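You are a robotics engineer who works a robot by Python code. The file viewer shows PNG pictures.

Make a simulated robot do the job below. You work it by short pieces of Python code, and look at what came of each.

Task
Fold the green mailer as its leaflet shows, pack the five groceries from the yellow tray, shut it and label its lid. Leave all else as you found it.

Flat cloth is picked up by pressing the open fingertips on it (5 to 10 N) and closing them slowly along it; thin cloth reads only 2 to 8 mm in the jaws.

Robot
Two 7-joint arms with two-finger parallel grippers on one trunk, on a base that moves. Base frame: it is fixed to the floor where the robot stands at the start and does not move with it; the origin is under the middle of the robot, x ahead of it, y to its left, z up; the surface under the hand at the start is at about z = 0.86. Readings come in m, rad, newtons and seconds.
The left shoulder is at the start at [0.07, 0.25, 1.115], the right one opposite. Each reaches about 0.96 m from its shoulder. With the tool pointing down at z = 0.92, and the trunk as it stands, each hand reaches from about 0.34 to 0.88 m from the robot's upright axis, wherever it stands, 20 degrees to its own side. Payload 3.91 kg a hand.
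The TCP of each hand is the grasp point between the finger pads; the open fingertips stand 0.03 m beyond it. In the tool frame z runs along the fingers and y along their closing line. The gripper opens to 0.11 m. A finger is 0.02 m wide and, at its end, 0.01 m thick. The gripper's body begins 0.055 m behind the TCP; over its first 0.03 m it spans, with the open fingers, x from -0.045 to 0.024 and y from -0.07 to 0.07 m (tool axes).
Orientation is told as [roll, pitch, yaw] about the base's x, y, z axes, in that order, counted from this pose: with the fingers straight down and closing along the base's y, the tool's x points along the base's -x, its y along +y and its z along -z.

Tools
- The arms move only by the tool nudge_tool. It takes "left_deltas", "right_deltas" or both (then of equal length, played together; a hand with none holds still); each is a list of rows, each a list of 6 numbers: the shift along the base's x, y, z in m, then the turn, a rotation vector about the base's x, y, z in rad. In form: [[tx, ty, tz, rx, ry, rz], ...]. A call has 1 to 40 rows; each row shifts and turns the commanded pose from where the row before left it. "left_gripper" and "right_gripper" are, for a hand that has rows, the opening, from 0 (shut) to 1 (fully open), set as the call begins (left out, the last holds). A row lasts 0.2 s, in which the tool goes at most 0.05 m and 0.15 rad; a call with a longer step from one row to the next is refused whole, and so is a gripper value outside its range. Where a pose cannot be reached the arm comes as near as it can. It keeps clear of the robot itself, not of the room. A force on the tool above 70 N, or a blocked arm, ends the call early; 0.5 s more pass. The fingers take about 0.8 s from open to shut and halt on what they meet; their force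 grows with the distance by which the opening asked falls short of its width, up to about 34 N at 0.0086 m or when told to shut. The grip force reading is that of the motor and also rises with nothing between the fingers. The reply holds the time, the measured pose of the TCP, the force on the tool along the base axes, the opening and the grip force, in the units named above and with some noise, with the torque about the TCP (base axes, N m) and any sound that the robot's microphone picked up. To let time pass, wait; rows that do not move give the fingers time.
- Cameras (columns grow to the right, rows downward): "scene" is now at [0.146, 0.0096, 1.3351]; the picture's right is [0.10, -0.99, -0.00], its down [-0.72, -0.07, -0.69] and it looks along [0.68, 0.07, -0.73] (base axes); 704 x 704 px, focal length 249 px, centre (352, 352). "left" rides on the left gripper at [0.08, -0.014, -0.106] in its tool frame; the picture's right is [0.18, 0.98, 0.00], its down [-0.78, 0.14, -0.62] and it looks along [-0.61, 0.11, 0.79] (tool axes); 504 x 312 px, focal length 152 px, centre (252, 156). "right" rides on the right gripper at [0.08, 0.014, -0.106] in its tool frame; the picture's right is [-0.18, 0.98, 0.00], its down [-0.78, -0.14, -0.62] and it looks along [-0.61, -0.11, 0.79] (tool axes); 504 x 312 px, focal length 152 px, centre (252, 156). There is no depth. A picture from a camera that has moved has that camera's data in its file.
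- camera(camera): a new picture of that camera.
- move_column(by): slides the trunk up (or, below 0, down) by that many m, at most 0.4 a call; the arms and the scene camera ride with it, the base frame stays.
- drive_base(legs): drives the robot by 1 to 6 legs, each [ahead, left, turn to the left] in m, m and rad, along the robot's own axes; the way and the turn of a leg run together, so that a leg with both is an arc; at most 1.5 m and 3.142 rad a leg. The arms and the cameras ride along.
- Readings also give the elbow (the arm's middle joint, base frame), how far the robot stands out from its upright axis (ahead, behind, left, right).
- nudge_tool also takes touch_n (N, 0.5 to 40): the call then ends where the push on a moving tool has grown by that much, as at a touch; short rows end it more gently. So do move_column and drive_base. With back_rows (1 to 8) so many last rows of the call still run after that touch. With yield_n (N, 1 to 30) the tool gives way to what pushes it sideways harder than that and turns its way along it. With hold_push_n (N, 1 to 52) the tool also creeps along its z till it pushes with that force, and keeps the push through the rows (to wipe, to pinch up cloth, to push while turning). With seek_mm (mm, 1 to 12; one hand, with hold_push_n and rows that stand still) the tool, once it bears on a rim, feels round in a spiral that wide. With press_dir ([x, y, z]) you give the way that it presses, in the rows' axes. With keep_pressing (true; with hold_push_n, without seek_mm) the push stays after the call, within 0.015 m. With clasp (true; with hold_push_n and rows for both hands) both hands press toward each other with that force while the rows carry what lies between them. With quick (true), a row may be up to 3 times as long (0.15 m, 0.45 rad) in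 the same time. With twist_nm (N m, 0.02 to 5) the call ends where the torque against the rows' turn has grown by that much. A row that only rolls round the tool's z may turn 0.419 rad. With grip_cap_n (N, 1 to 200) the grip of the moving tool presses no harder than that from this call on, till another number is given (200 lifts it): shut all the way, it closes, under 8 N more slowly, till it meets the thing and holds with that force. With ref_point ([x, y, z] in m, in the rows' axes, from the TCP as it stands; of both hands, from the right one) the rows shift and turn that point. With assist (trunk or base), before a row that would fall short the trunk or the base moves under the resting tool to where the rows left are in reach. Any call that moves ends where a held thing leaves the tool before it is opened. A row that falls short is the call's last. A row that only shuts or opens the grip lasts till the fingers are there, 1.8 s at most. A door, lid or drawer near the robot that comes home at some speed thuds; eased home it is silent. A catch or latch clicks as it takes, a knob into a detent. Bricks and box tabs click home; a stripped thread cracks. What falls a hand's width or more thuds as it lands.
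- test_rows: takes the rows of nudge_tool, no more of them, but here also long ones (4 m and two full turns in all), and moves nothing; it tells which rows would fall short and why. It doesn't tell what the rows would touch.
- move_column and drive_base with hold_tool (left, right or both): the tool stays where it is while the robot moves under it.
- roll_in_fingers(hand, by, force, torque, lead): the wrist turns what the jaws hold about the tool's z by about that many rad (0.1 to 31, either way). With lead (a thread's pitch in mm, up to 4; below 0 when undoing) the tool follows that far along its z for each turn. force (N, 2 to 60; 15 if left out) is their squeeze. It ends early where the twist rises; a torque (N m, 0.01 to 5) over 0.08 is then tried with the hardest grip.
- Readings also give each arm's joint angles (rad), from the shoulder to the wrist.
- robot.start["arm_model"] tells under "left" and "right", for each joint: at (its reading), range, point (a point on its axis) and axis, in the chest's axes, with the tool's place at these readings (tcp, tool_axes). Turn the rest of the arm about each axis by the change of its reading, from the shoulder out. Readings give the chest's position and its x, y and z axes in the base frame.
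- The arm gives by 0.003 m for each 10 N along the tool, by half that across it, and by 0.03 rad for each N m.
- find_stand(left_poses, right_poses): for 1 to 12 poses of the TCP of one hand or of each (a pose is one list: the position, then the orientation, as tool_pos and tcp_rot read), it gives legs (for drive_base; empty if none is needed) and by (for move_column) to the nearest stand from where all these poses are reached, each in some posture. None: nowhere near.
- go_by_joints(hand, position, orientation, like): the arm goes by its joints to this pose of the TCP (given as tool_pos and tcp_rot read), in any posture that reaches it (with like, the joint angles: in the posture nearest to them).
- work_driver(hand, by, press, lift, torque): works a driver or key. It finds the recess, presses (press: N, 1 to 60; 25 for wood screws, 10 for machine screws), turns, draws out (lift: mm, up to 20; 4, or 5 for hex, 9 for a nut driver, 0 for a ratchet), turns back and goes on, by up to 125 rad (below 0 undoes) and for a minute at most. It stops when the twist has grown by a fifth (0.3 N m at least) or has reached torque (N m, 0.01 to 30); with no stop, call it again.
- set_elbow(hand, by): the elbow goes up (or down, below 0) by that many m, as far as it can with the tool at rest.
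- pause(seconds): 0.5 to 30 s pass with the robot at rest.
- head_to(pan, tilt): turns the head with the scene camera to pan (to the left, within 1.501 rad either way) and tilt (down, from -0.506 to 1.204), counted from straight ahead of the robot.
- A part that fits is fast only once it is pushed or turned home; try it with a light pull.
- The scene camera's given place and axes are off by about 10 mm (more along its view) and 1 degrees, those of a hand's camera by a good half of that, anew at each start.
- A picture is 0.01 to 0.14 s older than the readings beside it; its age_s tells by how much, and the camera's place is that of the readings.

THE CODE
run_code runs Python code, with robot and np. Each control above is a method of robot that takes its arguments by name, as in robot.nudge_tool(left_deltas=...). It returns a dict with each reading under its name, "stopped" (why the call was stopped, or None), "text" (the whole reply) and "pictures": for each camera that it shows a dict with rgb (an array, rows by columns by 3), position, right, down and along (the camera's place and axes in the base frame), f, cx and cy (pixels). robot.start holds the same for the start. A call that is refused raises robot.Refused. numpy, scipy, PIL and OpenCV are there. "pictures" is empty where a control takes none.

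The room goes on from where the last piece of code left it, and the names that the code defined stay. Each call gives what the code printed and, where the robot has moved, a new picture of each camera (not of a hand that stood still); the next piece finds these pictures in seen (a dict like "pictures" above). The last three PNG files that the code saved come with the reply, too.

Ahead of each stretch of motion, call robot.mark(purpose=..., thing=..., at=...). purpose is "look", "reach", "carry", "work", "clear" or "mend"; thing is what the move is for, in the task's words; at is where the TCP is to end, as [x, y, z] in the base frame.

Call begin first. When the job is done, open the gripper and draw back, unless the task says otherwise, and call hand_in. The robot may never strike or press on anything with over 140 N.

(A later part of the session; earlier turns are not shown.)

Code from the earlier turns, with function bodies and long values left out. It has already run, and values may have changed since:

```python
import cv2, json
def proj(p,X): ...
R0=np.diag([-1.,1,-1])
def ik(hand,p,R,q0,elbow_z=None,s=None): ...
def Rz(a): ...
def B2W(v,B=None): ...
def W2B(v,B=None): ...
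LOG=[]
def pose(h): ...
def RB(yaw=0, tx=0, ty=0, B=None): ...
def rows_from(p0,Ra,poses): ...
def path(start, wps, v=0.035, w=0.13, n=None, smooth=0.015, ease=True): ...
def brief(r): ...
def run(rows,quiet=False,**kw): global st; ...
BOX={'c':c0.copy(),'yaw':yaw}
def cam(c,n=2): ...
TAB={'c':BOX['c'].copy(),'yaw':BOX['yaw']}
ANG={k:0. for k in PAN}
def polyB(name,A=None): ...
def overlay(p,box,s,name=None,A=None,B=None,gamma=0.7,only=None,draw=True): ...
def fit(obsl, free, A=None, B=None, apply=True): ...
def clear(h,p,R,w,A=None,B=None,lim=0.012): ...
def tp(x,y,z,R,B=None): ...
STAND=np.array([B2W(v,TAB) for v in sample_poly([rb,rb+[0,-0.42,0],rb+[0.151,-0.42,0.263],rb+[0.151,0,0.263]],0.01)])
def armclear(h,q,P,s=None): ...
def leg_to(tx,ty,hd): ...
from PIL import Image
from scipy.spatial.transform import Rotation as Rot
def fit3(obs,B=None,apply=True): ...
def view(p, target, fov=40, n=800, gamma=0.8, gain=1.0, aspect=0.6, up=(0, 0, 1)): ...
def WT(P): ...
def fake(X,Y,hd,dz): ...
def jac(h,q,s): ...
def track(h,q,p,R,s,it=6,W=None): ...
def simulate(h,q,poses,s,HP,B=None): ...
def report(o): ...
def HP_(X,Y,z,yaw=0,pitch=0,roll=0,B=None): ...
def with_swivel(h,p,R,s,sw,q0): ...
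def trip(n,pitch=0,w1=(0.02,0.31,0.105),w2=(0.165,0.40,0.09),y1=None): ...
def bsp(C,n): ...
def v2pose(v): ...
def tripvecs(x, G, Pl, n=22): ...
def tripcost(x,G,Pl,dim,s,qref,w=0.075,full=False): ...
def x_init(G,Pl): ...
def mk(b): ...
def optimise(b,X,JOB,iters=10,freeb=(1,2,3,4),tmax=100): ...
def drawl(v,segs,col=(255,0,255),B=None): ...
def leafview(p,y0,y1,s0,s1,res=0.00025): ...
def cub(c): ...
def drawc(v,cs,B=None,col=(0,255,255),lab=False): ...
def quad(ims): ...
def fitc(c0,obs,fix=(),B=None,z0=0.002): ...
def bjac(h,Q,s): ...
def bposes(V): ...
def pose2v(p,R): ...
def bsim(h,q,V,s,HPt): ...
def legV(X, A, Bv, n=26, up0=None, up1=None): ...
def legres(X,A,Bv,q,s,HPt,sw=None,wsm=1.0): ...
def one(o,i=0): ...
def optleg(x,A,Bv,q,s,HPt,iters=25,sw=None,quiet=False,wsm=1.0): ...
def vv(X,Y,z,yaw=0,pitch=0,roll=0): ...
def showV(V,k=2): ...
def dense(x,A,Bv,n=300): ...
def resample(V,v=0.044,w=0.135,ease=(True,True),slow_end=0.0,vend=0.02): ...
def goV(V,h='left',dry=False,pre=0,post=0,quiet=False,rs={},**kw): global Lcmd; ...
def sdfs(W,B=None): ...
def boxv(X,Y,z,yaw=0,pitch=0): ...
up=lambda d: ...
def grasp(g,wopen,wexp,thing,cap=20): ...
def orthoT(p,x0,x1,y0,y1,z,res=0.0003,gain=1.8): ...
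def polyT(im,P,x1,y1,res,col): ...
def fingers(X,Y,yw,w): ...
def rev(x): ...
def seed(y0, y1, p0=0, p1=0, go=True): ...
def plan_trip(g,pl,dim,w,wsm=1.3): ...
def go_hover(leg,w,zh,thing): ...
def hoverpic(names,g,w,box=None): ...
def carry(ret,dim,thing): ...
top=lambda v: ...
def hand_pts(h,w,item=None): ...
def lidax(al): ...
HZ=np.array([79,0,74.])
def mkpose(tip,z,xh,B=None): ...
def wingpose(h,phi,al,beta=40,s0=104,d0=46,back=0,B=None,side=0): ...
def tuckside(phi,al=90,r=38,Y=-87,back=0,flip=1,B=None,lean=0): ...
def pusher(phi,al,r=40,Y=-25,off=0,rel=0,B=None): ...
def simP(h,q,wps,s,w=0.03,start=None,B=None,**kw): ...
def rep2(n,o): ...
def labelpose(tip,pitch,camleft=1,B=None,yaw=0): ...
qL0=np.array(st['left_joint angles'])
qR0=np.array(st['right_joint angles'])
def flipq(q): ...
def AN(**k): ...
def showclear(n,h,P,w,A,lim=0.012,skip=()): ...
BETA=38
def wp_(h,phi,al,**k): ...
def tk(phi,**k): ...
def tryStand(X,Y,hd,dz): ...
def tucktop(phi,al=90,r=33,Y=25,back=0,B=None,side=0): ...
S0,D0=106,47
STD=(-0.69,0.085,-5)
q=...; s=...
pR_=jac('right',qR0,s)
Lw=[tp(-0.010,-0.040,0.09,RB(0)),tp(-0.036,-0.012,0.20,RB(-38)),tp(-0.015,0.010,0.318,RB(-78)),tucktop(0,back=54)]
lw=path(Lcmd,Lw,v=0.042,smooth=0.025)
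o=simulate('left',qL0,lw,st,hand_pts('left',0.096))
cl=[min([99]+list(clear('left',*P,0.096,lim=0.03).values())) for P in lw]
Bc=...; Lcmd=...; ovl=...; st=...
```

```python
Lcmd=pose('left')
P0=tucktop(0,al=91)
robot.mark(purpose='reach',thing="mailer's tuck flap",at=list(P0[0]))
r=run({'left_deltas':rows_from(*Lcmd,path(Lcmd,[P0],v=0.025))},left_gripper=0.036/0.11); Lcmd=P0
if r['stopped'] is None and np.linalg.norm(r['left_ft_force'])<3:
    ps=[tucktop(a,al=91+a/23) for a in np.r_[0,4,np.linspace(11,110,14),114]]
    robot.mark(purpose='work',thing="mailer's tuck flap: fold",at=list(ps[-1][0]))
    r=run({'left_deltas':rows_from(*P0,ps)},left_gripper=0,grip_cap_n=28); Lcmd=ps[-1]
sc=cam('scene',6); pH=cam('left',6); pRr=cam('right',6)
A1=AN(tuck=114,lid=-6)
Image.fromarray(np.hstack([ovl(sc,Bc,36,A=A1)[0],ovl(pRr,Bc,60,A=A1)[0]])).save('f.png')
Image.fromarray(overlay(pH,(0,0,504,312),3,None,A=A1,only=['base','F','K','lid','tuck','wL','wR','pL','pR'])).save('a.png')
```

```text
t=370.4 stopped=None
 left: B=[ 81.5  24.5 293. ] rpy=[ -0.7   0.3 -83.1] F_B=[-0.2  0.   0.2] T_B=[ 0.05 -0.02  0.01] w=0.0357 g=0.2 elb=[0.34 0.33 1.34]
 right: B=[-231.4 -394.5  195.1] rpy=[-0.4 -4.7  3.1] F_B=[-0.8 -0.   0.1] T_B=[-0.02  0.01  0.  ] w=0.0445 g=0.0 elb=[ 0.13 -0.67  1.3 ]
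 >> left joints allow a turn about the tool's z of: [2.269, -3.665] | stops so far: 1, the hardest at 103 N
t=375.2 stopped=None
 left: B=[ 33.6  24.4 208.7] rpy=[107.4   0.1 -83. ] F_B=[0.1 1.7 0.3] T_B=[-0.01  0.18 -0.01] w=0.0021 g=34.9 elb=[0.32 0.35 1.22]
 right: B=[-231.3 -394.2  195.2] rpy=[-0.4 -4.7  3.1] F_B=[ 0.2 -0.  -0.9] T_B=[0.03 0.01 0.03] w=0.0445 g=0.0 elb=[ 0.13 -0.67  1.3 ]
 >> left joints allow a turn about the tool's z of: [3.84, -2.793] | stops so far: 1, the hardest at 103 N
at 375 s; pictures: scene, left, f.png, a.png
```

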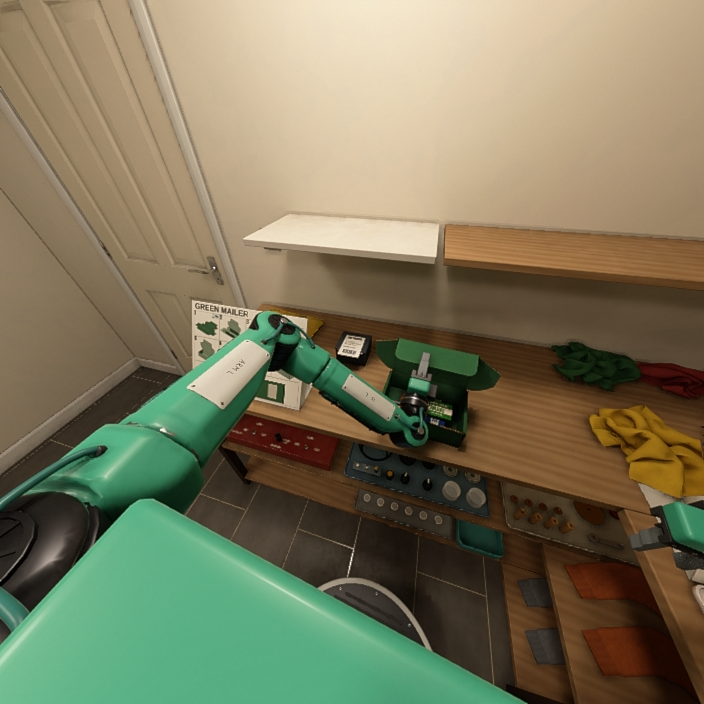

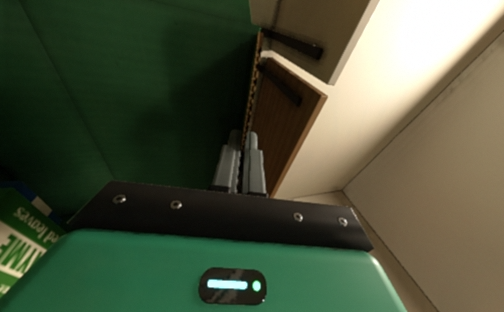

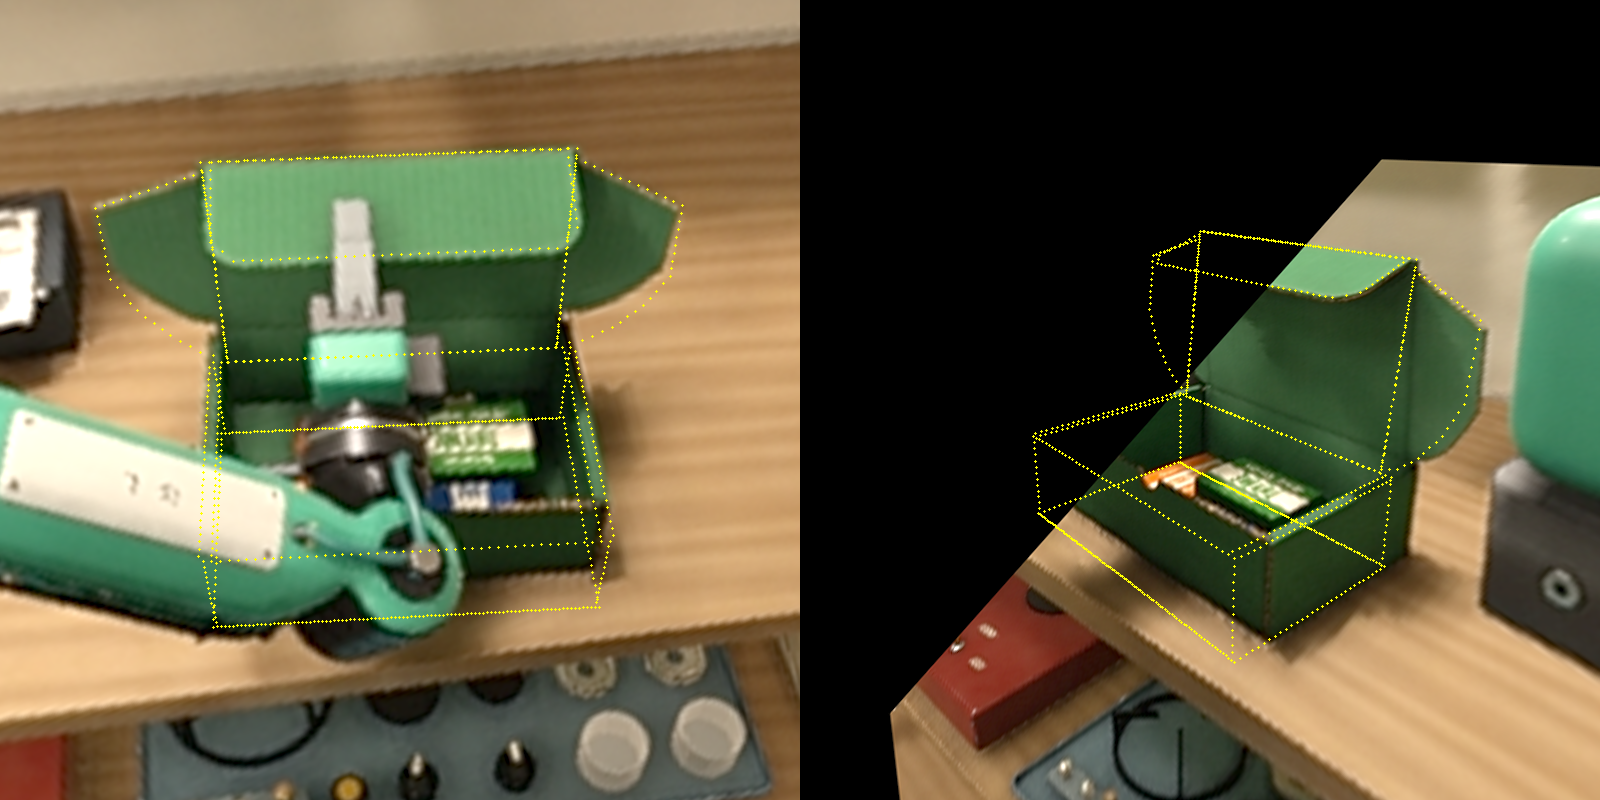

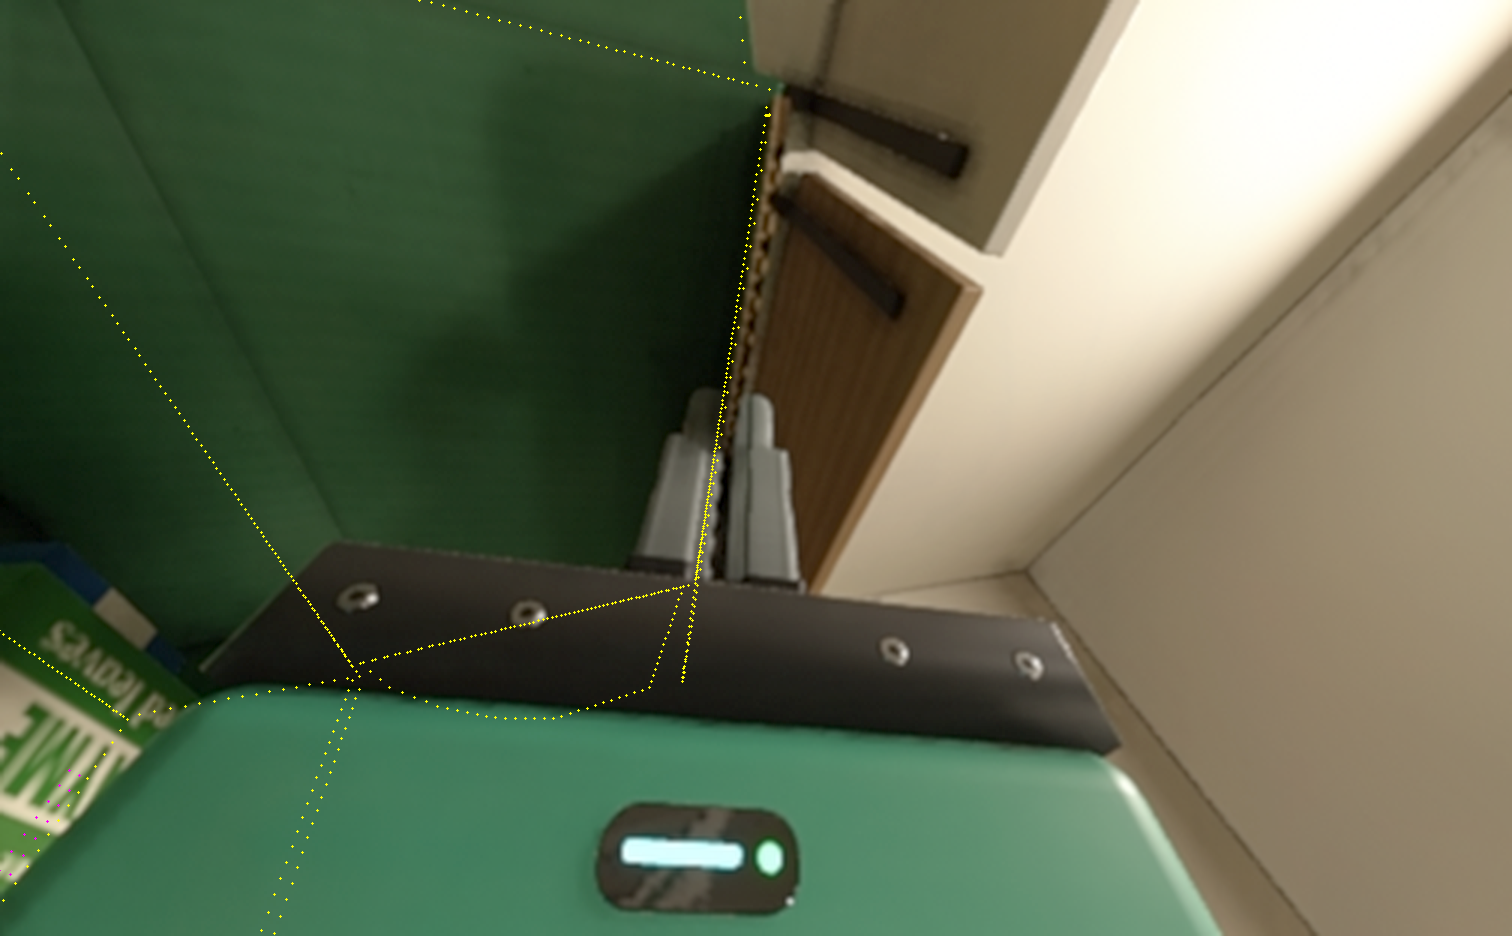

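```python
vs=ovl(sc,Bc,36)[1]; vr=ovl(pRr,Bc,60)[1]
oS=(vs,(0,0),1,[((-80,-124,0),(593,567)),((-79,-121,73.5),(600,502)),((79,-111,74),(553,313))])
oR=(vr,(0,0),1,[((-80,-124,0),(462,640)),((-79,-123,74),(470,540)),((80,-124,0),(609,552)),((80,-124,75),(617,467))])
fit3([oS],apply=False); fit3([oR],apply=False); fit3([oS,oR])
p_,R_=pose('left'); tipB=W2B(p_+R_[:,2]*0.03)*1000; zB=Rz(-BOX['yaw'])@R_[:,2]; h2=tipB+zB*33
al=np.degrees(np.arctan2(h2[2]-74,79-h2[0])); phi=al-np.degrees(np.arcsin(-zB[2]))
print('hinge2',h2.round(1),'len',np.hypot(h2[2]-74,79-h2[0]).round(1),'alpha',al.round(1),'phi',phi.round(1))
ANG.update(lid=90-al+0.5,tuck=phi)
Bc=B2W([0.0,0,0.12])
Image.fromarray(np.hstack([ovl(sc,Bc,36)[0],ovl(pRr,Bc,60)[0]])).save('f.png')
Image.fromarray(overlay(pH,(0,0,504,312),3,None,only=['base','F','K','lid','tuck','wL','wR','pL','pR'])).save('a.png')
```

```text
res [-1.2  0.2  0.9 -2.   0.2  2.4] table [-31.1  31.9   0. ] -6.22
res [ 2.   0.4 -2.1 -0.2 -1.1  0.3  1.3 -1. ] table [-33.   34.5   0. ] -6.09
res [-2.6  2.  -0.6 -0.2 -2.   3.9  3.8  1.  -0.3  0.3  0.2  0.6  2.7 -0.8] table [-32.8  33.5   0. ] -6.02
hinge2 [ 61.6  24.3 227.6] len 154.6 alpha 83.5 phi 101.0
at 375 s; pictures: f.png, a.png
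```

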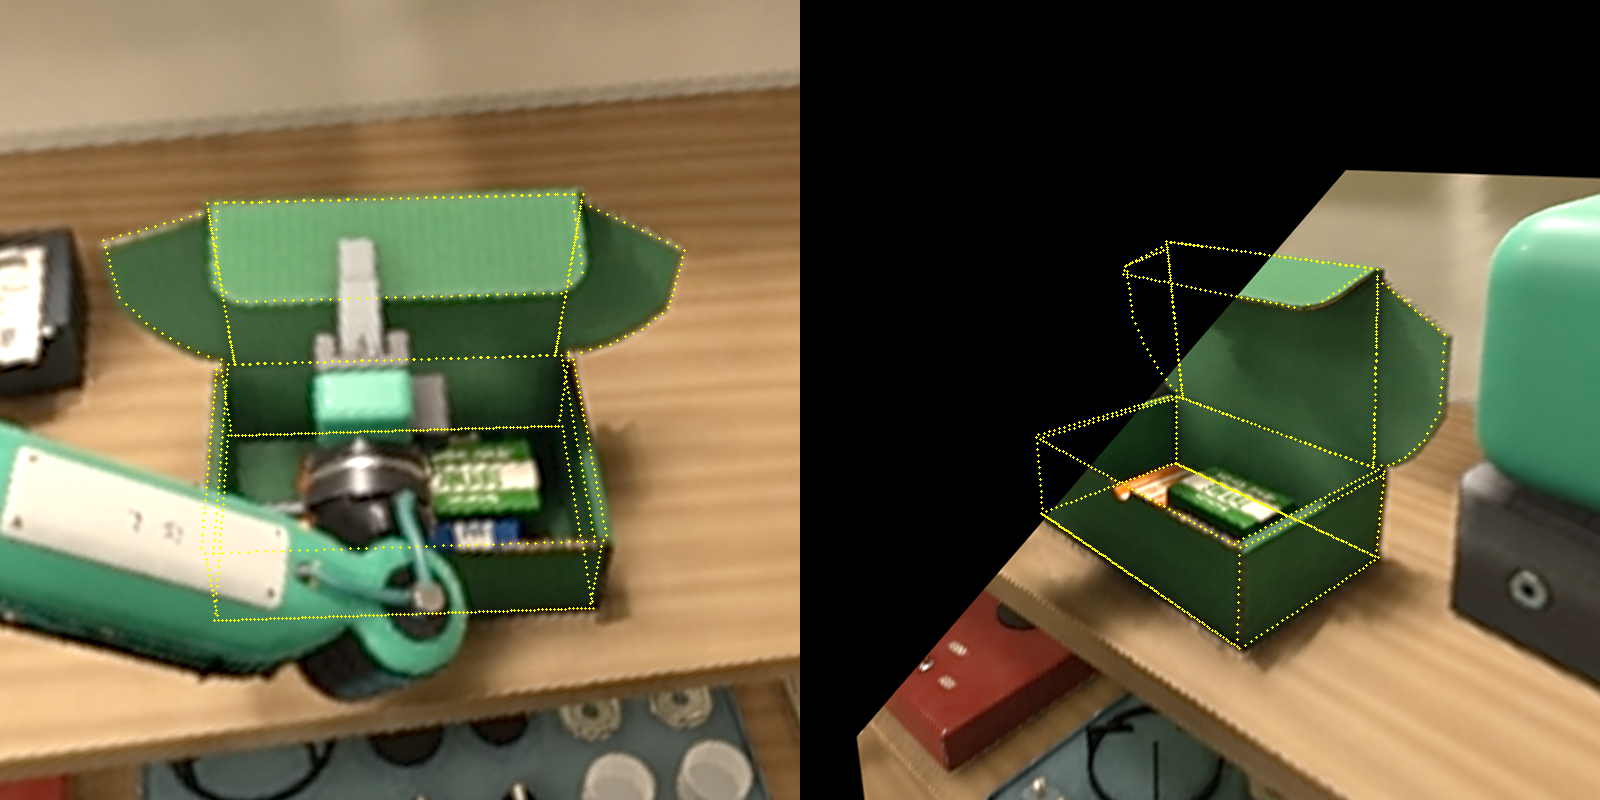

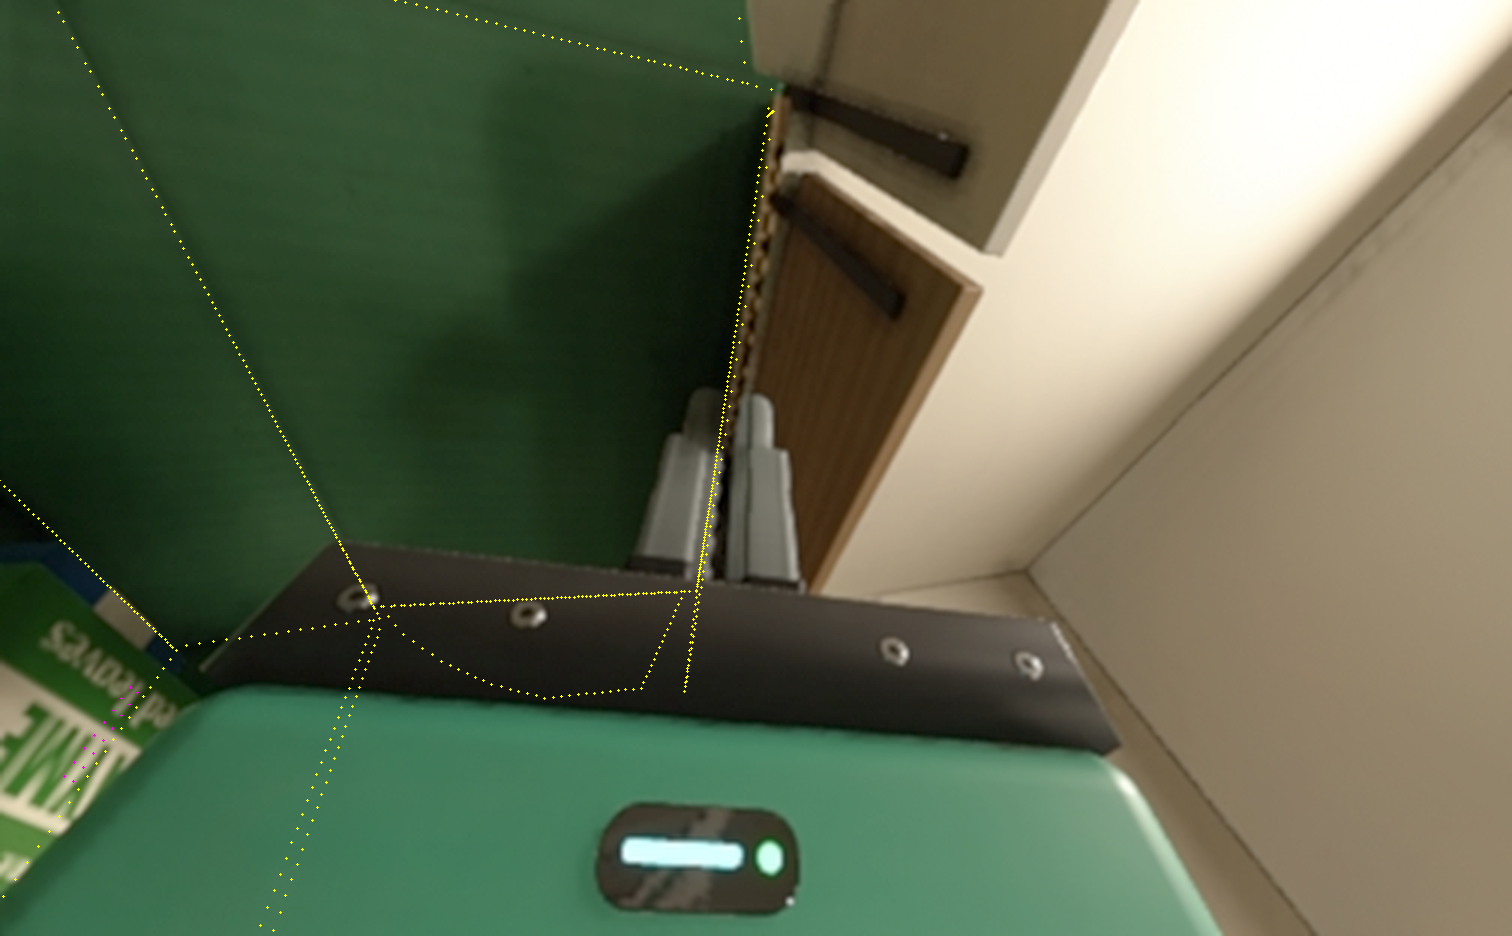

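```python
BETA=44; S0,D0=106,47
qL0=np.array(st['left_joint angles']); qR0=np.array(st['right_joint angles'])
A2=AN(tuck=49,lid=3)
Lw=[tucktop(72,al=85,Y=25,back=4),tucktop(50,al=87,Y=30,back=22),tucktop(45,al=87,Y=70,back=58),wp_('left',48,87,s0=165,d0=100),wp_('left',8,87,s0=146,d0=86),wp_('left',0,87,back=42)]
lw=path(Lcmd,Lw,v=0.04,smooth=0.02)
o=simulate('left',qL0,lw,st,hand_pts('left',0.04)); o['c'].pop('arm:lid'); o['c'].pop('hand:lid'); report(o)
for i,P in enumerate(lw): print(i,(W2B(P[0])*1000).round(0),{k:v for k,v in clear('left',*P,0.04,A=A2,lim=0.016).items()})
o=simP('left',o['q'][-1],[wp_('left',0,87)]+[wp_('left',a,86) for a in(33,66,99)]+[wp_('left',99,a) for a in(70,50,38)],st); rep2('L wing99',o)
for ph,al in ((0,87),(50,86),(99,86),(99,38)): showclear(f'wing {ph} {al}','left',wp_('left',ph,al),0.003,AN(tuck=49,wL=ph,lid=90-al),skip=('wL',))
# right hand: change of wrist posture by joints
PR=wp_('right',18,87,back=75)
qg=ik('right',*PR,np.array([1.4,0.8,-1.5,1.6,1.8,-0.9,-0.6])); qg=with_swivel('right',*PR,st,-88,qg); print('goal q',qg.round(2),'now',qR0.round(2))
pa,pb=jac('right',qR0,st)[0],PR[0]
for t in np.linspace(0,1,11):
    q=qR0+(qg-qR0)*t; p,R,P,_=jac('right',q,st); u=(pb-pa)/np.linalg.norm(pb-pa); dv=p-pa-u*np.clip((p-pa)@u,0,np.linalg.norm(pb-pa))
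    print(round(t,1),WT(p).round(3),'dev',np.linalg.norm(dv).round(3),{k:v for k,v in clear('right',p,R,0.045,A=A2,lim=0.03).items() if 'wR' in k or 'table' in k or 'tuck' in k or 'sR' in k})
```

```text
hand:leaf 2@22 arm:shelf 21@24 hand:shelf 46@24 | lim 0.34 j 6 err 0.0 swivel 72 96 elbow z 0.37 0.49 n 25
0 [  3.  24. 213.] {'f+:tuck': 14}
1 [  2.  24. 221.] {'f+:tuck': 8}
2 [  1.  25. 230.] {'f+:tuck': 2, 'F+:tuck': 15}
3 [  1.  25. 238.] {'f+:tuck': -2, 'F+:tuck': 10}
4 [  1.  26. 247.] {'f+:tuck': -5, 'F+:tuck': 8}
5 [  1.  27. 259.] {'f+:tuck': 1, 'F+:tuck': 8}
6 [  2.  29. 270.] {'f+:tuck': 10, 'F+:tuck': 15}
7 [ -0.  36. 283.] {}
8 [-14.  62. 303.] {}
9 [-19.  80. 305.] {}
10 [-19.  94. 299.] {}
11 [-19. 108. 293.] {}
12 [-20. 122. 287.] {}
13 [-20. 136. 281.] {}
14 [-20. 150. 274.] {}
15 [-20. 163. 268.] {}
16 [-20. 177. 262.] {}
17 [-19. 190. 256.] {}
18 [ -7. 196. 253.] {}
19 [  7. 201. 250.] {}
20 [ 21. 206. 247.] {}
21 [ 35. 210. 245.] {}
22 [ 49. 215. 242.] {}
23 [ 64. 212. 236.] {}
24 [ 71. 208. 232.] {}
  L wing99   swd 0.47-0.67 q [ 1.   0.5 -1.9  1.7 -0.8 -1.6  2.1] arm:leaf 50@1 hand:leaf 34@0 arm:shelf 30@0 hand:shelf 58@0 | lim 0.4 j 6 err 0.1 swivel 96 92 elbow z 0.24 0.42 n 22
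     wing 0 87 {}
     wing 50 86 {}
     wing 99 86 {}
     wing 99 38 {'F+:F': 12, 'F+:pL': 11, 'F+:iL': 11, 'cam:table': -15}
goal q [ 1.48  0.89 -1.6   1.54  2.02 -0.83 -0.82] now [ 1.38  1.48 -1.59  2.33 -1.8   1.39 -2.2 ]
0.0 [-0.334 -0.337  0.197] dev 0.0 {}
0.1 [-0.319 -0.264  0.208] dev 0.06 {}
0.2 [-0.287 -0.205  0.248] dev 0.106 {}
0.3 [-0.236 -0.171  0.299] dev 0.133 {}
0.4 [-0.17  -0.166  0.345] dev 0.139 {}
0.5 [-0.1   -0.185  0.368] dev 0.13 {}
0.6 [-0.04  -0.214  0.364] dev 0.113 {}
0.7 [ 0.    -0.238  0.334] dev 0.096 {}
0.8 [ 0.014 -0.245  0.294] dev 0.076 {}
0.9 [ 0.003 -0.228  0.262] dev 0.045 {}
1.0 [-0.024 -0.194  0.253] dev 0.0 {}
at 375 s; pictures: none, as the robot has not moved
```

```python
BETA=42; ALH=81
Lw=[tucktop(70,al=85,Y=32,back=3),tucktop(50,al=87,Y=75,back=8),tucktop(42,al=87,Y=138,back=10),wingpose('left',0,ALH,beta=36,s0=148,d0=48)]
lw=path(Lcmd,Lw,v=0.038,smooth=0.018)
lw2=path(lw[-1],[wp_('left',0,ALH)],v=0.025)
o=simulate('left',qL0,lw+lw2,st,hand_pts('left',0.06)); o['c'].pop('arm:lid'); o['c'].pop('hand:lid'); report(o)
for i,P in enumerate(lw+lw2): print(i,(W2B(P[0])*1000).round(0),{k:v for k,v in clear('left',*P,0.06,A=A2,lim=0.014).items()})
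def Bshift(dx,dyaw=0,B=None):
    B=B or BOX; return {'c':B['c']+Rz(TAB['yaw'])@[dx,0,0],'yaw':B['yaw']+np.radians(dyaw)}
B2_=Bshift(-0.03,2)
o=simP('left',o['q'][-1],[wp_('left',a,ALH+1) for a in(33,66,99)]+[wp_('left',99,a,B=Bshift(-0.03*f,2*f)) for a,f in((67,.6),(52,1),(38,1))],st); rep2('L wing99',o)
for ph,al,B in ((0,ALH,BOX),(50,ALH,BOX),(99,ALH,BOX),(99,52,B2_),(99,38,B2_)):
    P=wp_('left',ph,al,B=B); print(ph,al,{k:v for k,v in clear('left',*P,0.003,A=AN(tuck=49,wL=ph,lid=90-al),B=B,lim=0.014).items() if 'wL' not in k},'camera',WT(P[0]+P[1]@[0.108,0,-0.095]).round(3))
```

```text
arm:leaf 59@19 hand:leaf 39@18 arm:shelf 47@16 hand:shelf 50@16 | lim 0.34 j 6 err 0.0 swivel 72 89 elbow z 0.37 0.49 n 20
0 [  3.  25. 213.] {'f+:tuck': 8}
1 [  3.  27. 221.] {'f+:tuck': 1}
2 [  2.  29. 229.] {'f+:tuck': -4, 'F+:tuck': 13}
3 [  2.  30. 237.] {'f+:tuck': -5, 'F+:tuck': 9}
4 [  2.  34. 246.] {'f+:tuck': 1, 'F+:tuck': 6}
5 [  6.  47. 254.] {'f+:tuck': 10, 'F+:tuck': 10}
6 [ 10.  61. 263.] {}
7 [ 14.  79. 271.] {}
8 [ 17. 114. 277.] {}
9 [ 21. 139. 278.] {}
10 [ 26. 146. 273.] {}
11 [ 30. 151. 268.] {}
12 [ 35. 157. 263.] {}
13 [ 40. 163. 257.] {}
14 [ 45. 168. 252.] {}
15 [ 50. 174. 247.] {}
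16 [ 52. 177. 244.] {}
17 [ 54. 177. 233.] {}
18 [ 57. 178. 212.] {}
19 [ 59. 178. 201.] {}
  L wing99   swd 0.45-0.64 q [ 1.   0.5 -2.   1.8 -0.7 -1.7  2.1] arm:leaf 57@0 hand:leaf 39@0 | lim 0.27 j 6 err 0.1 swivel 89 90 elbow z 0.25 0.45 n 21
0 81 {} camera [0.06  0.347 0.199]
50 81 {} camera [-0.107  0.289  0.174]
99 81 {'body:tuck': 10} camera [-0.17   0.126  0.166]
99 52 {'body:tuck': 10} camera [-0.22   0.123  0.046]
99 38 {'F+:F': 13, 'body:tuck': 10, 'F+:pL': 12, 'F+:iL': 12} camera [-0.206  0.122 -0.012]
at 375 s; pictures: none, as the robot has not moved
```

```python
robot.mark(purpose='reach',thing="mailer's left lid wing",at=list(wp_('left',0,ALH)[0]))
r=run({'left_deltas':rows_from(*Lcmd,lw)},left_gripper=0.06/0.11,grip_cap_n=200); Lcmd=lw[-1]
sc=cam('scene',6); pH=cam('left',6); pRr=cam('right',6)
Image.fromarray(np.hstack([ovl(sc,Bc,36,A=A2)[0],ovl(pRr,Bc,60,A=A2)[0]])).save('f.png')
Image.fromarray(overlay(pH,(0,0,504,312),3,None,A=A2,only=['base','F','K','lid','tuck','wL','wR','pL','pR'])).save('a.png')
```

```text
t=379.1 stopped=None
 left: B=[ 52.  177.9 244.3] rpy=[ 10.7 -35.6 -90.3] F_B=[-0.2 -0.5  0.6] T_B=[0.01 0.04 0.  ] w=0.0601 g=0.1 elb=[0.24 0.5  1.29]
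 right: B=[-256.9 -399.8  196.2] rpy=[-0.4 -4.6  3. ] F_B=[-0.2  0.4 -0.2] T_B=[ 0.01  0.01 -0.01] w=0.0445 g=0.1 elb=[ 0.13 -0.67  1.3 ]
 >> left joints allow a turn about the tool's z of: [1.92, -4.538] | stops so far: 1, the hardest at 103 N
at 379 s; pictures: scene, left, f.png, a.png
```

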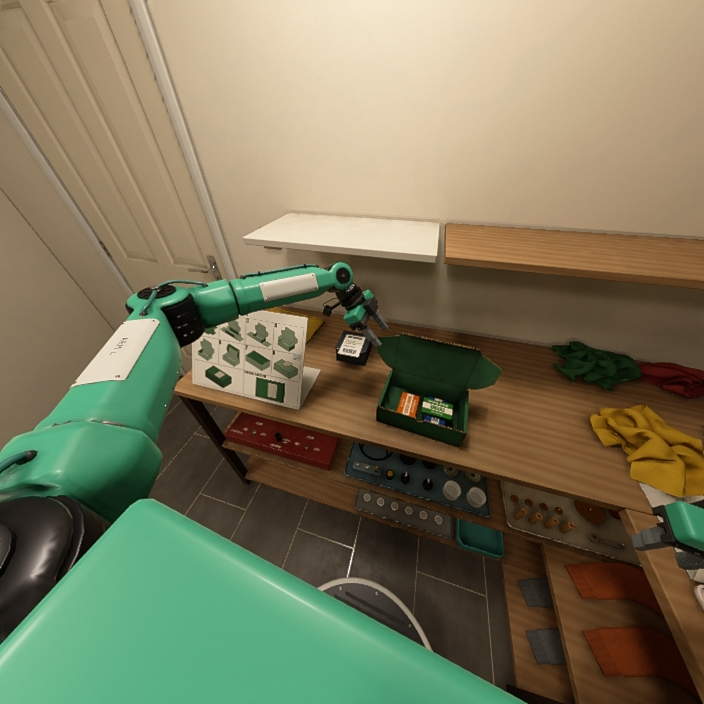

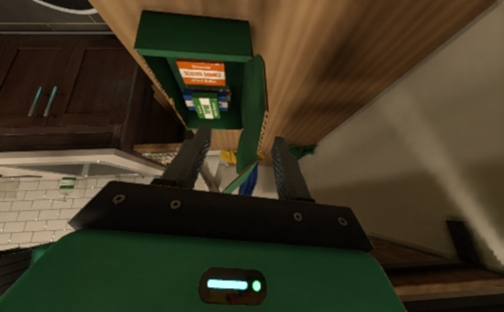

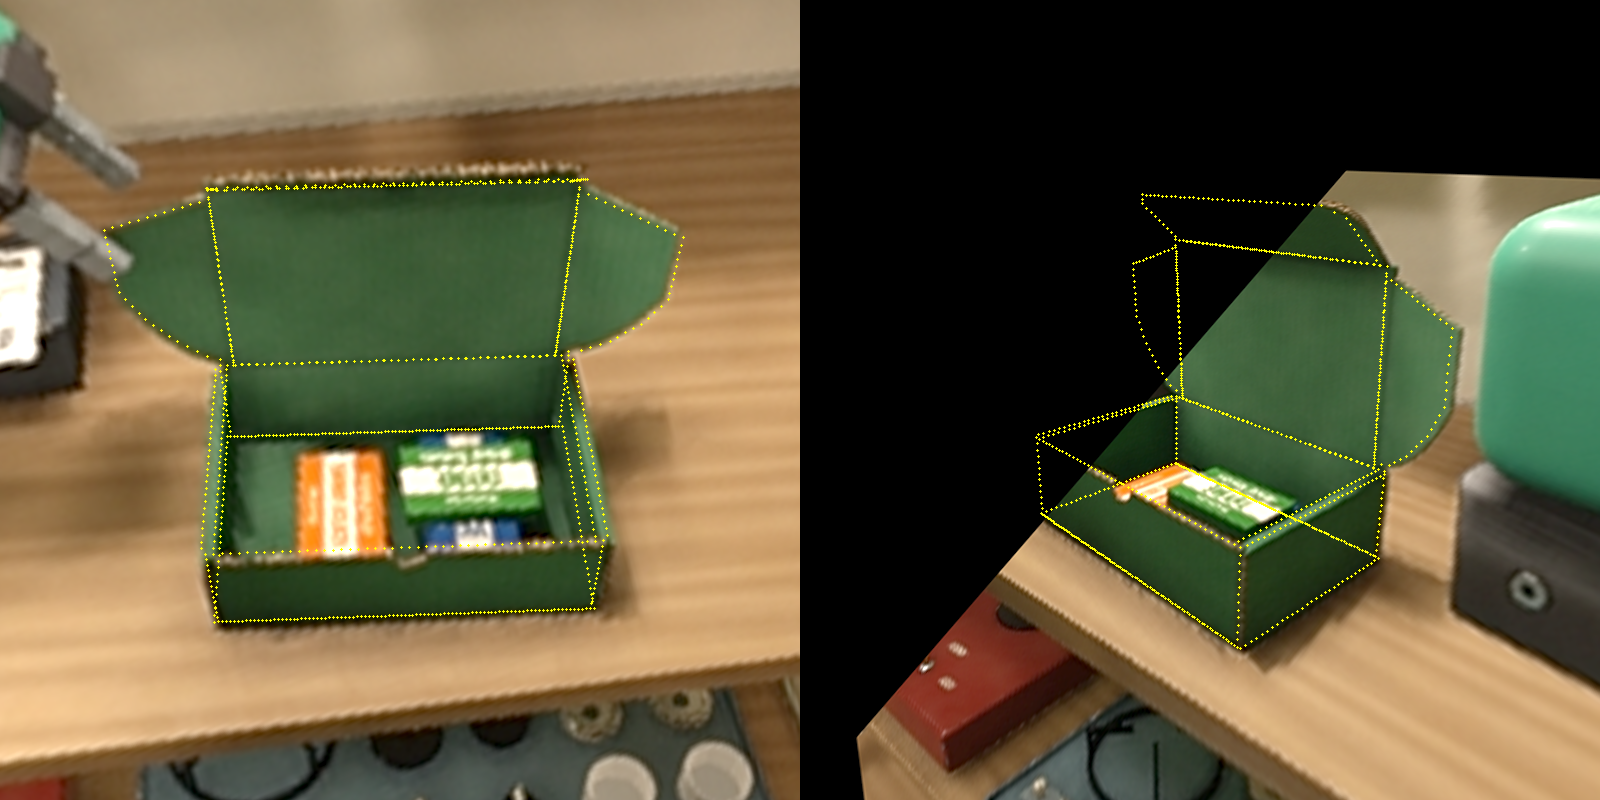

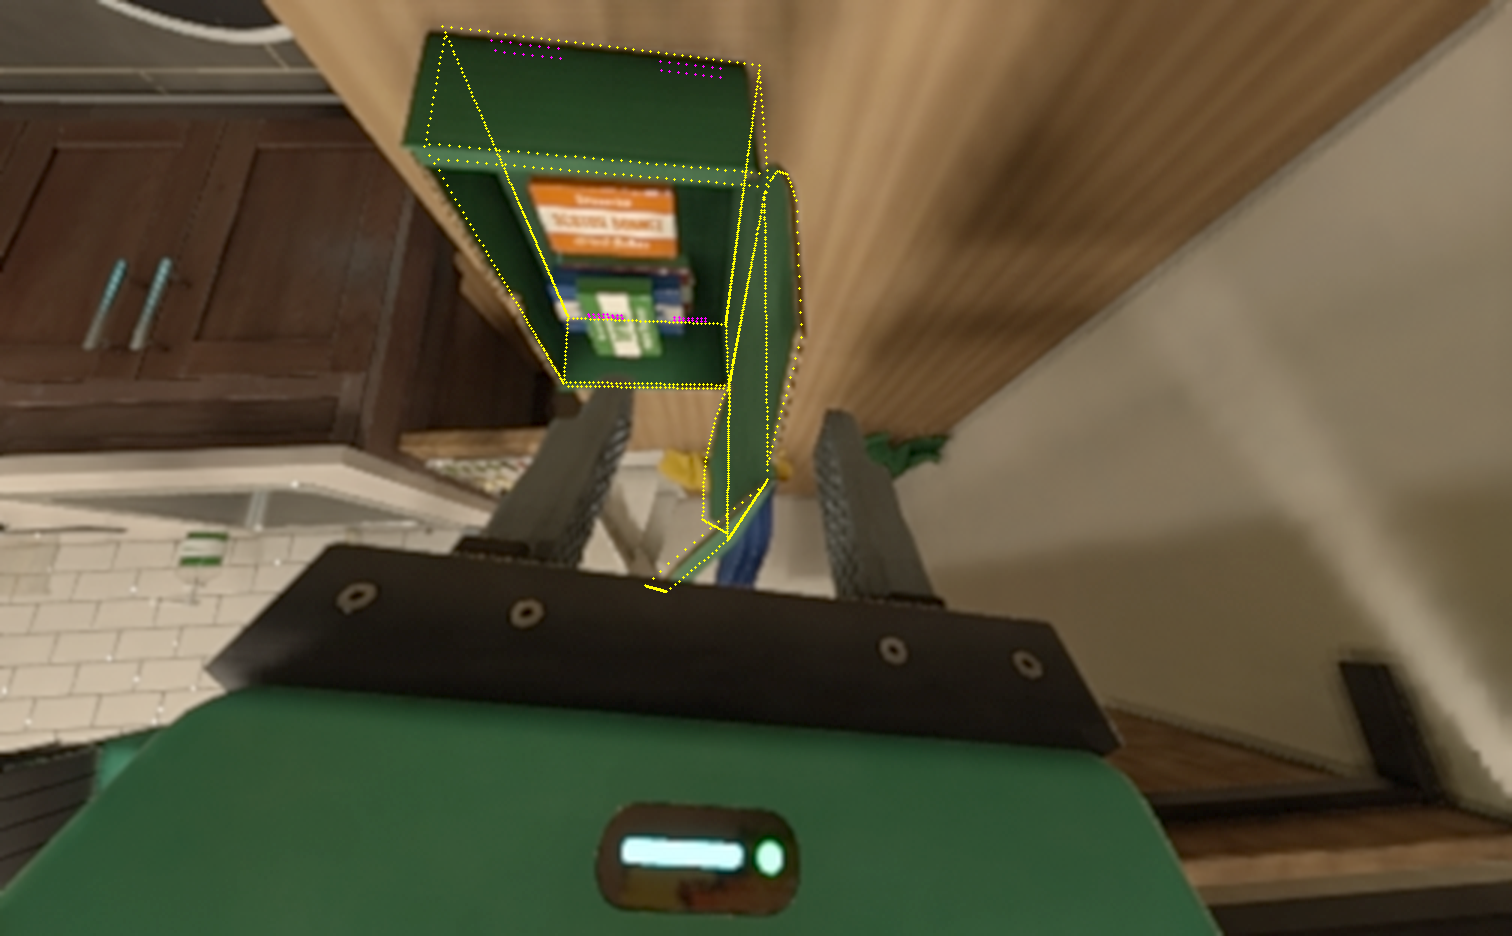

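```python
ANG.update(lid=2,tuck=45)
PR=wp_('right',16,84,back=62)
qR0=np.array(st['right_joint angles'])
qg=ik('right',*PR,np.array([1.4,0.8,-1.5,1.6,1.8,-0.9,-0.6])); qg=with_swivel('right',*PR,st,-86,qg); print('goal q',qg.round(2))
cl=[]
for t in np.linspace(0,1,21):
    q=qR0+(qg-qR0)*t; p,R,P,_=jac('right',q,st); cl.append(min([99]+list(clear('right',p,R,0.045,lim=0.06).values())))
    o=simulate('right',q,[(p,R)],st,hand_pts('right',0.045)); cl[-1]=(cl[-1],round(min(o['c']['hand:shelf'][0],o['c']['arm:shelf'][0])*1000))
print(cl)
eul=lambda R:list(Rot.from_matrix(R@R0.T).as_euler('xyz'))
print(eul(pose('right')[1]),st['right_tcp_rot'])
if min(c[0] for c in cl)>=25 and min(c[1] for c in cl)>40:
    robot.mark(purpose='reach',thing="mailer's right lid wing",at=list(wp_('right',18,ALH)[0]))
    try:
        r=robot.go_by_joints(hand='right',position=list(PR[0]),orientation=eul(PR[1]),like=list(qg)); st=r; LOG.append(r); brief(r); print(r['right_joint angles'],r['text'][:300])
    except robot.Refused as e: print('refused',e)
    sc=cam('scene',6); pH=cam('left',8); pRr=cam('right',8)
    only=['base','F','K','lid','tuck','wL','wR','pL','pR']
    Image.fromarray(np.vstack([overlay(pH,(60,0,444,230),4,None,only=only),overlay(pRr,(60,0,444,230),4,None,only=only,gamma=0.55)])).save('a.png')
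```

```text
goal q [ 1.51  0.87 -1.66  1.56  2.   -0.79 -0.84]
[(99, 412), (99, 394), (99, 375), (99, 355), (99, 335), (99, 317), (99, 302), (99, 283), (99, 255), (99, 226), (99, 194), (99, 166), (99, 149), (99, 130), (99, 114), (99, 116), (99, 118), (99, 119), (50, 120), (41, 118), (39, 115)]
[np.float64(-0.006999999999999999), np.float64(-0.08099999999999996), np.float64(0.053)] [-0.007, -0.081, 0.053]
t=384.5 stopped=None
 left: B=[ 51.4 177.1 245.2] rpy=[ 10.9 -35.5 -90.2] F_B=[-0.5 -0.1 -0.2] T_B=[-0.01 -0.03 -0.01] w=0.0601 g=0.1 elb=[0.24 0.5  1.29]
 right: B=[  31.9 -215.4  245.2] rpy=[ -7.8 -43.5  85.4] F_B=[ 0.5  0.  -0.4] T_B=[-0.03 -0.02  0.  ] w=0.0445 g=0.0 elb=[ 0.33 -0.55  1.3 ]
 >> stops so far: 1, the hardest at 103 N
[1.564, 0.887, -1.712, 1.585, 2.03, -0.766, -0.841] t: 384.5
left_tool_pos: [0.6094, 0.2293, 1.1071]
left_tcp_rot: [0.191, -0.619, -1.574]
left_ft_force: [-0.5, -0.2, -0.2]
left_torque: [-0.01, -0.03, -0.01]
left_gripper_width: 0.0601
left_finger_force: 0.1
left_joint angles: [1.508, 0.731, -1.581, 1.37, 2.018, -1.056, -1.145]
left_elbow: [0.2379, 0.
at 385 s; pictures: scene, right, a.png
```

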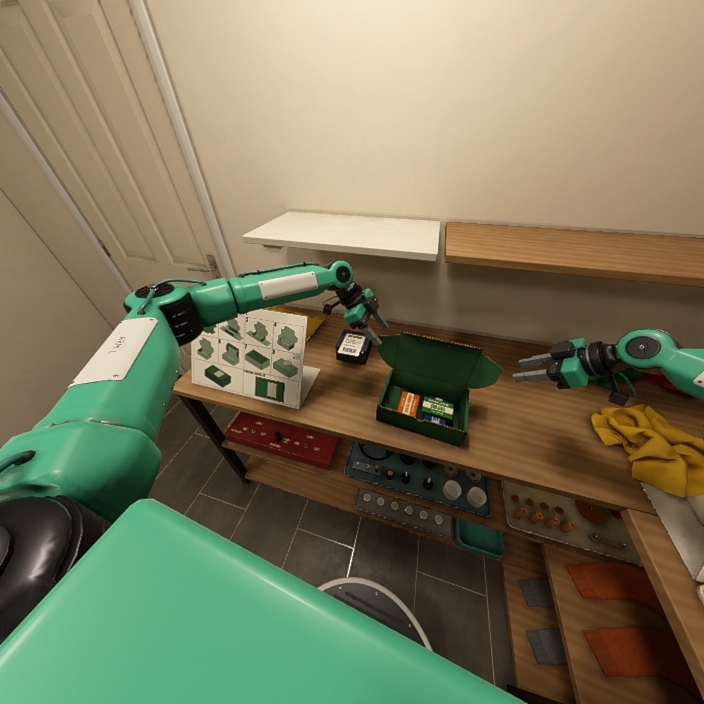

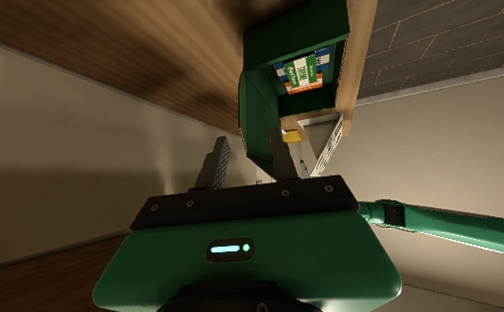

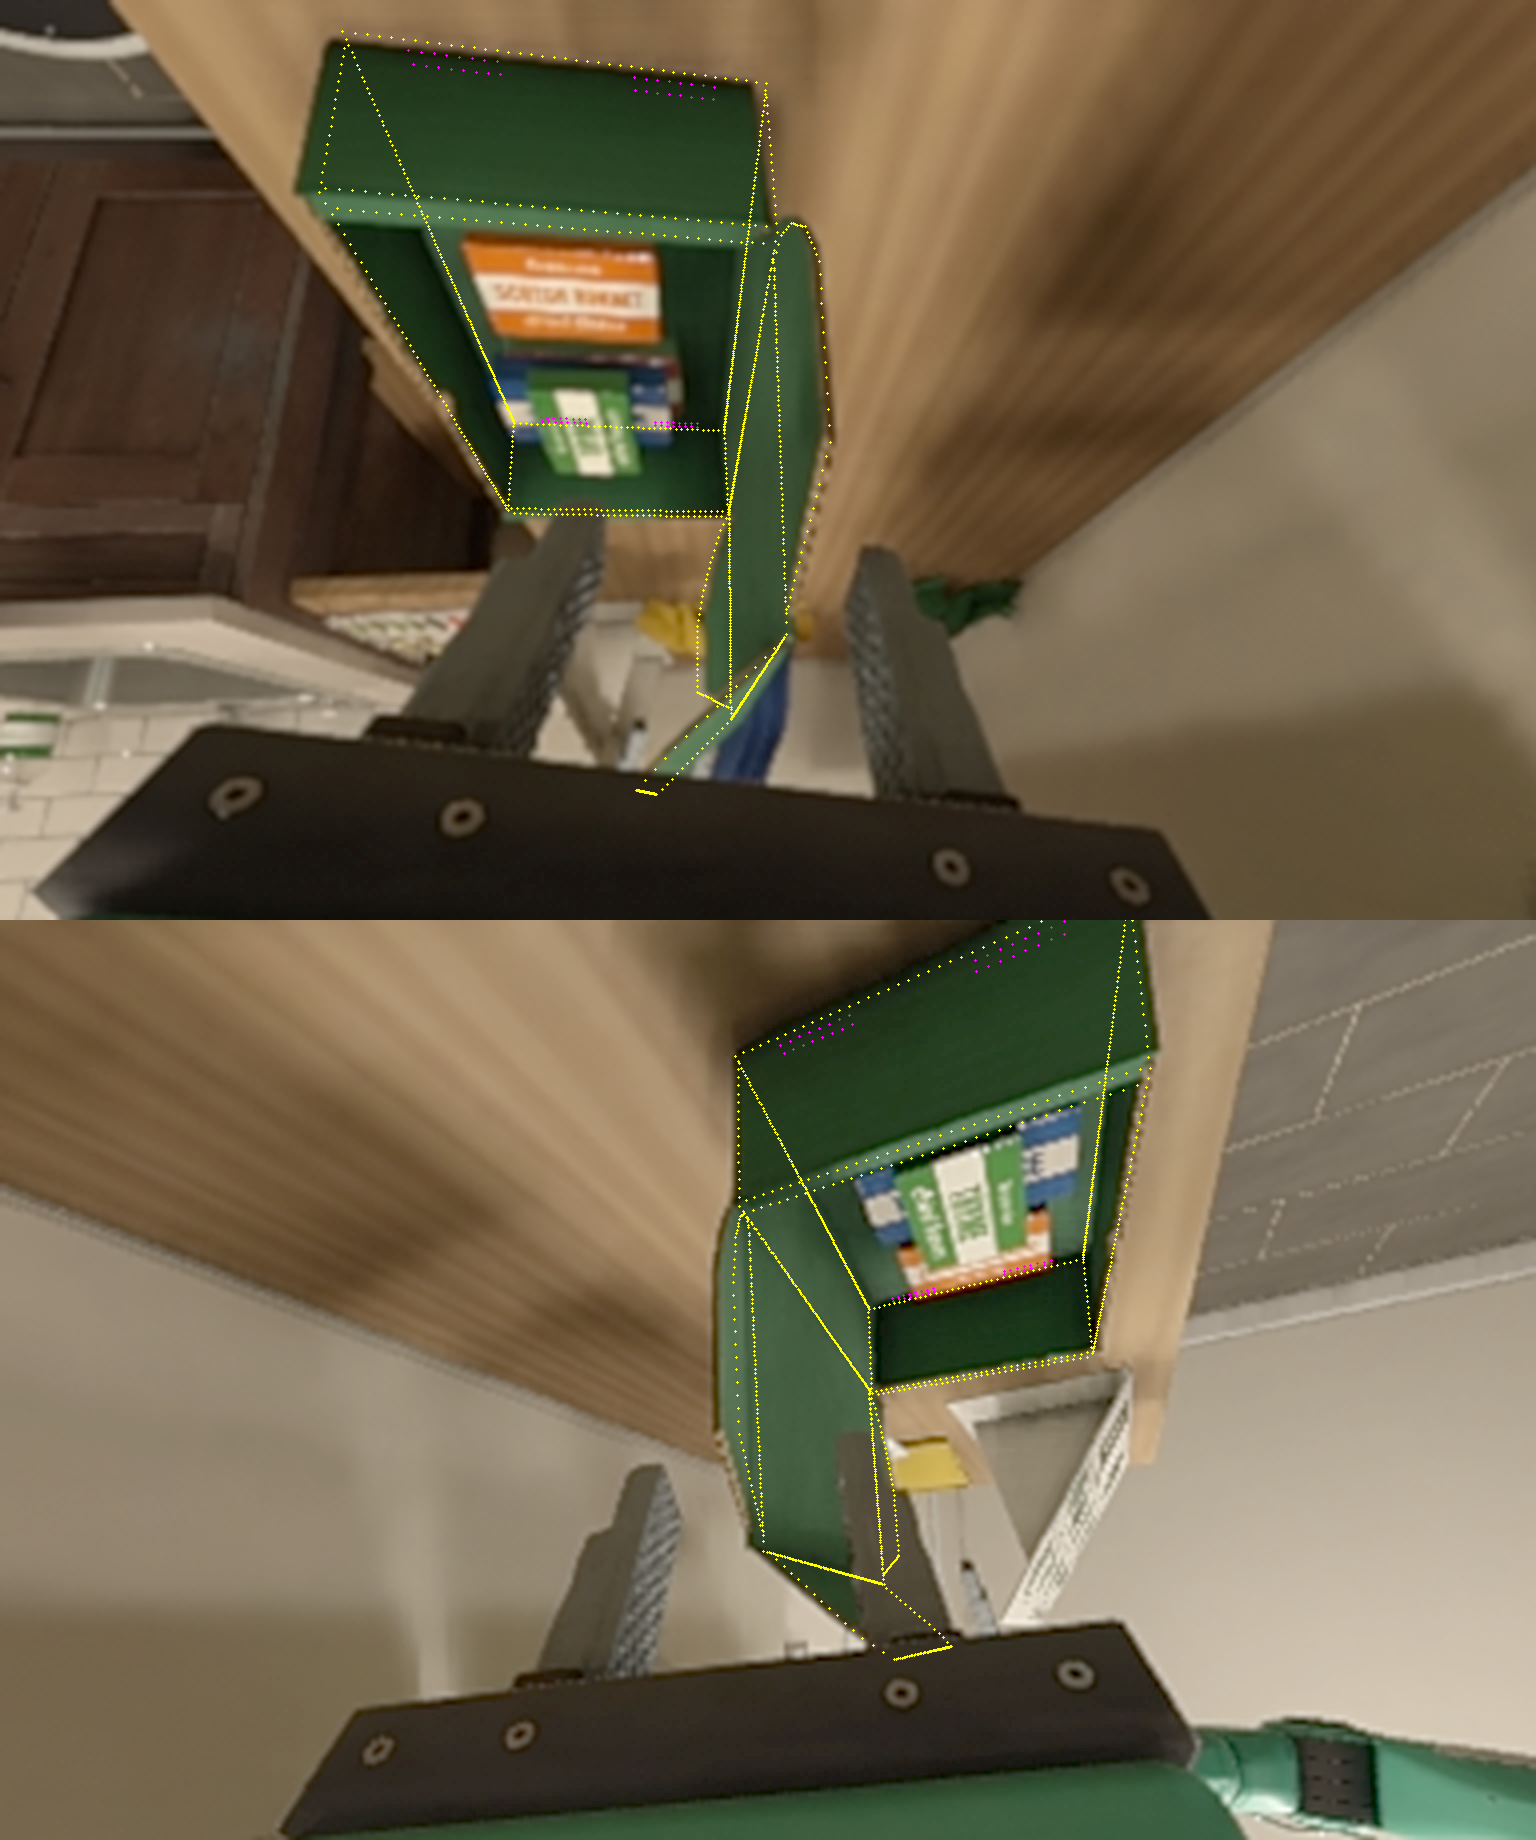

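```python
A_,B_=fit([(pH,(60,0),4,[('base',(-79.5,124.5),(330,42)),('base',(79.5,124.5),(753,84)),('sL',(-79.5,198),(297,191)),('wL',(279,177),(826,440)),('lid',(308,111),(790,638))]),
           (pRr,(60,0),4,[('base',(79.5,-124.5),(736,137)),('sR',(-79.5,-198),(1157,128)),('K',(153,114),(873,468)),('F',(-152.5,120),(1097,432)),('wR',(279,-177),(718,522)),('lid',(308,-111),(751,625))])],['pose','lid','wR'])
Image.fromarray(np.vstack([overlay(pH,(60,0,444,230),4,None,only=only),overlay(pRr,(60,0,444,230),4,None,only=only,gamma=0.55)])).save('a.png')
```

```text
res [-0.3 -1.1  0.5 -1.1  0.7  1.7 -0.3  1.   0.2 -0.7 -0.7 -1.1  0.6  1.8  0.8  0.3  1.2 -0.7 -0.  -0.8 -0.1  1.8]
{'lid': np.float64(-0.5), 'wR': np.float64(17.3)} pose in table frame [-35.9  31.5   0. ] -4.86
at 385 s; pictures: a.png
```

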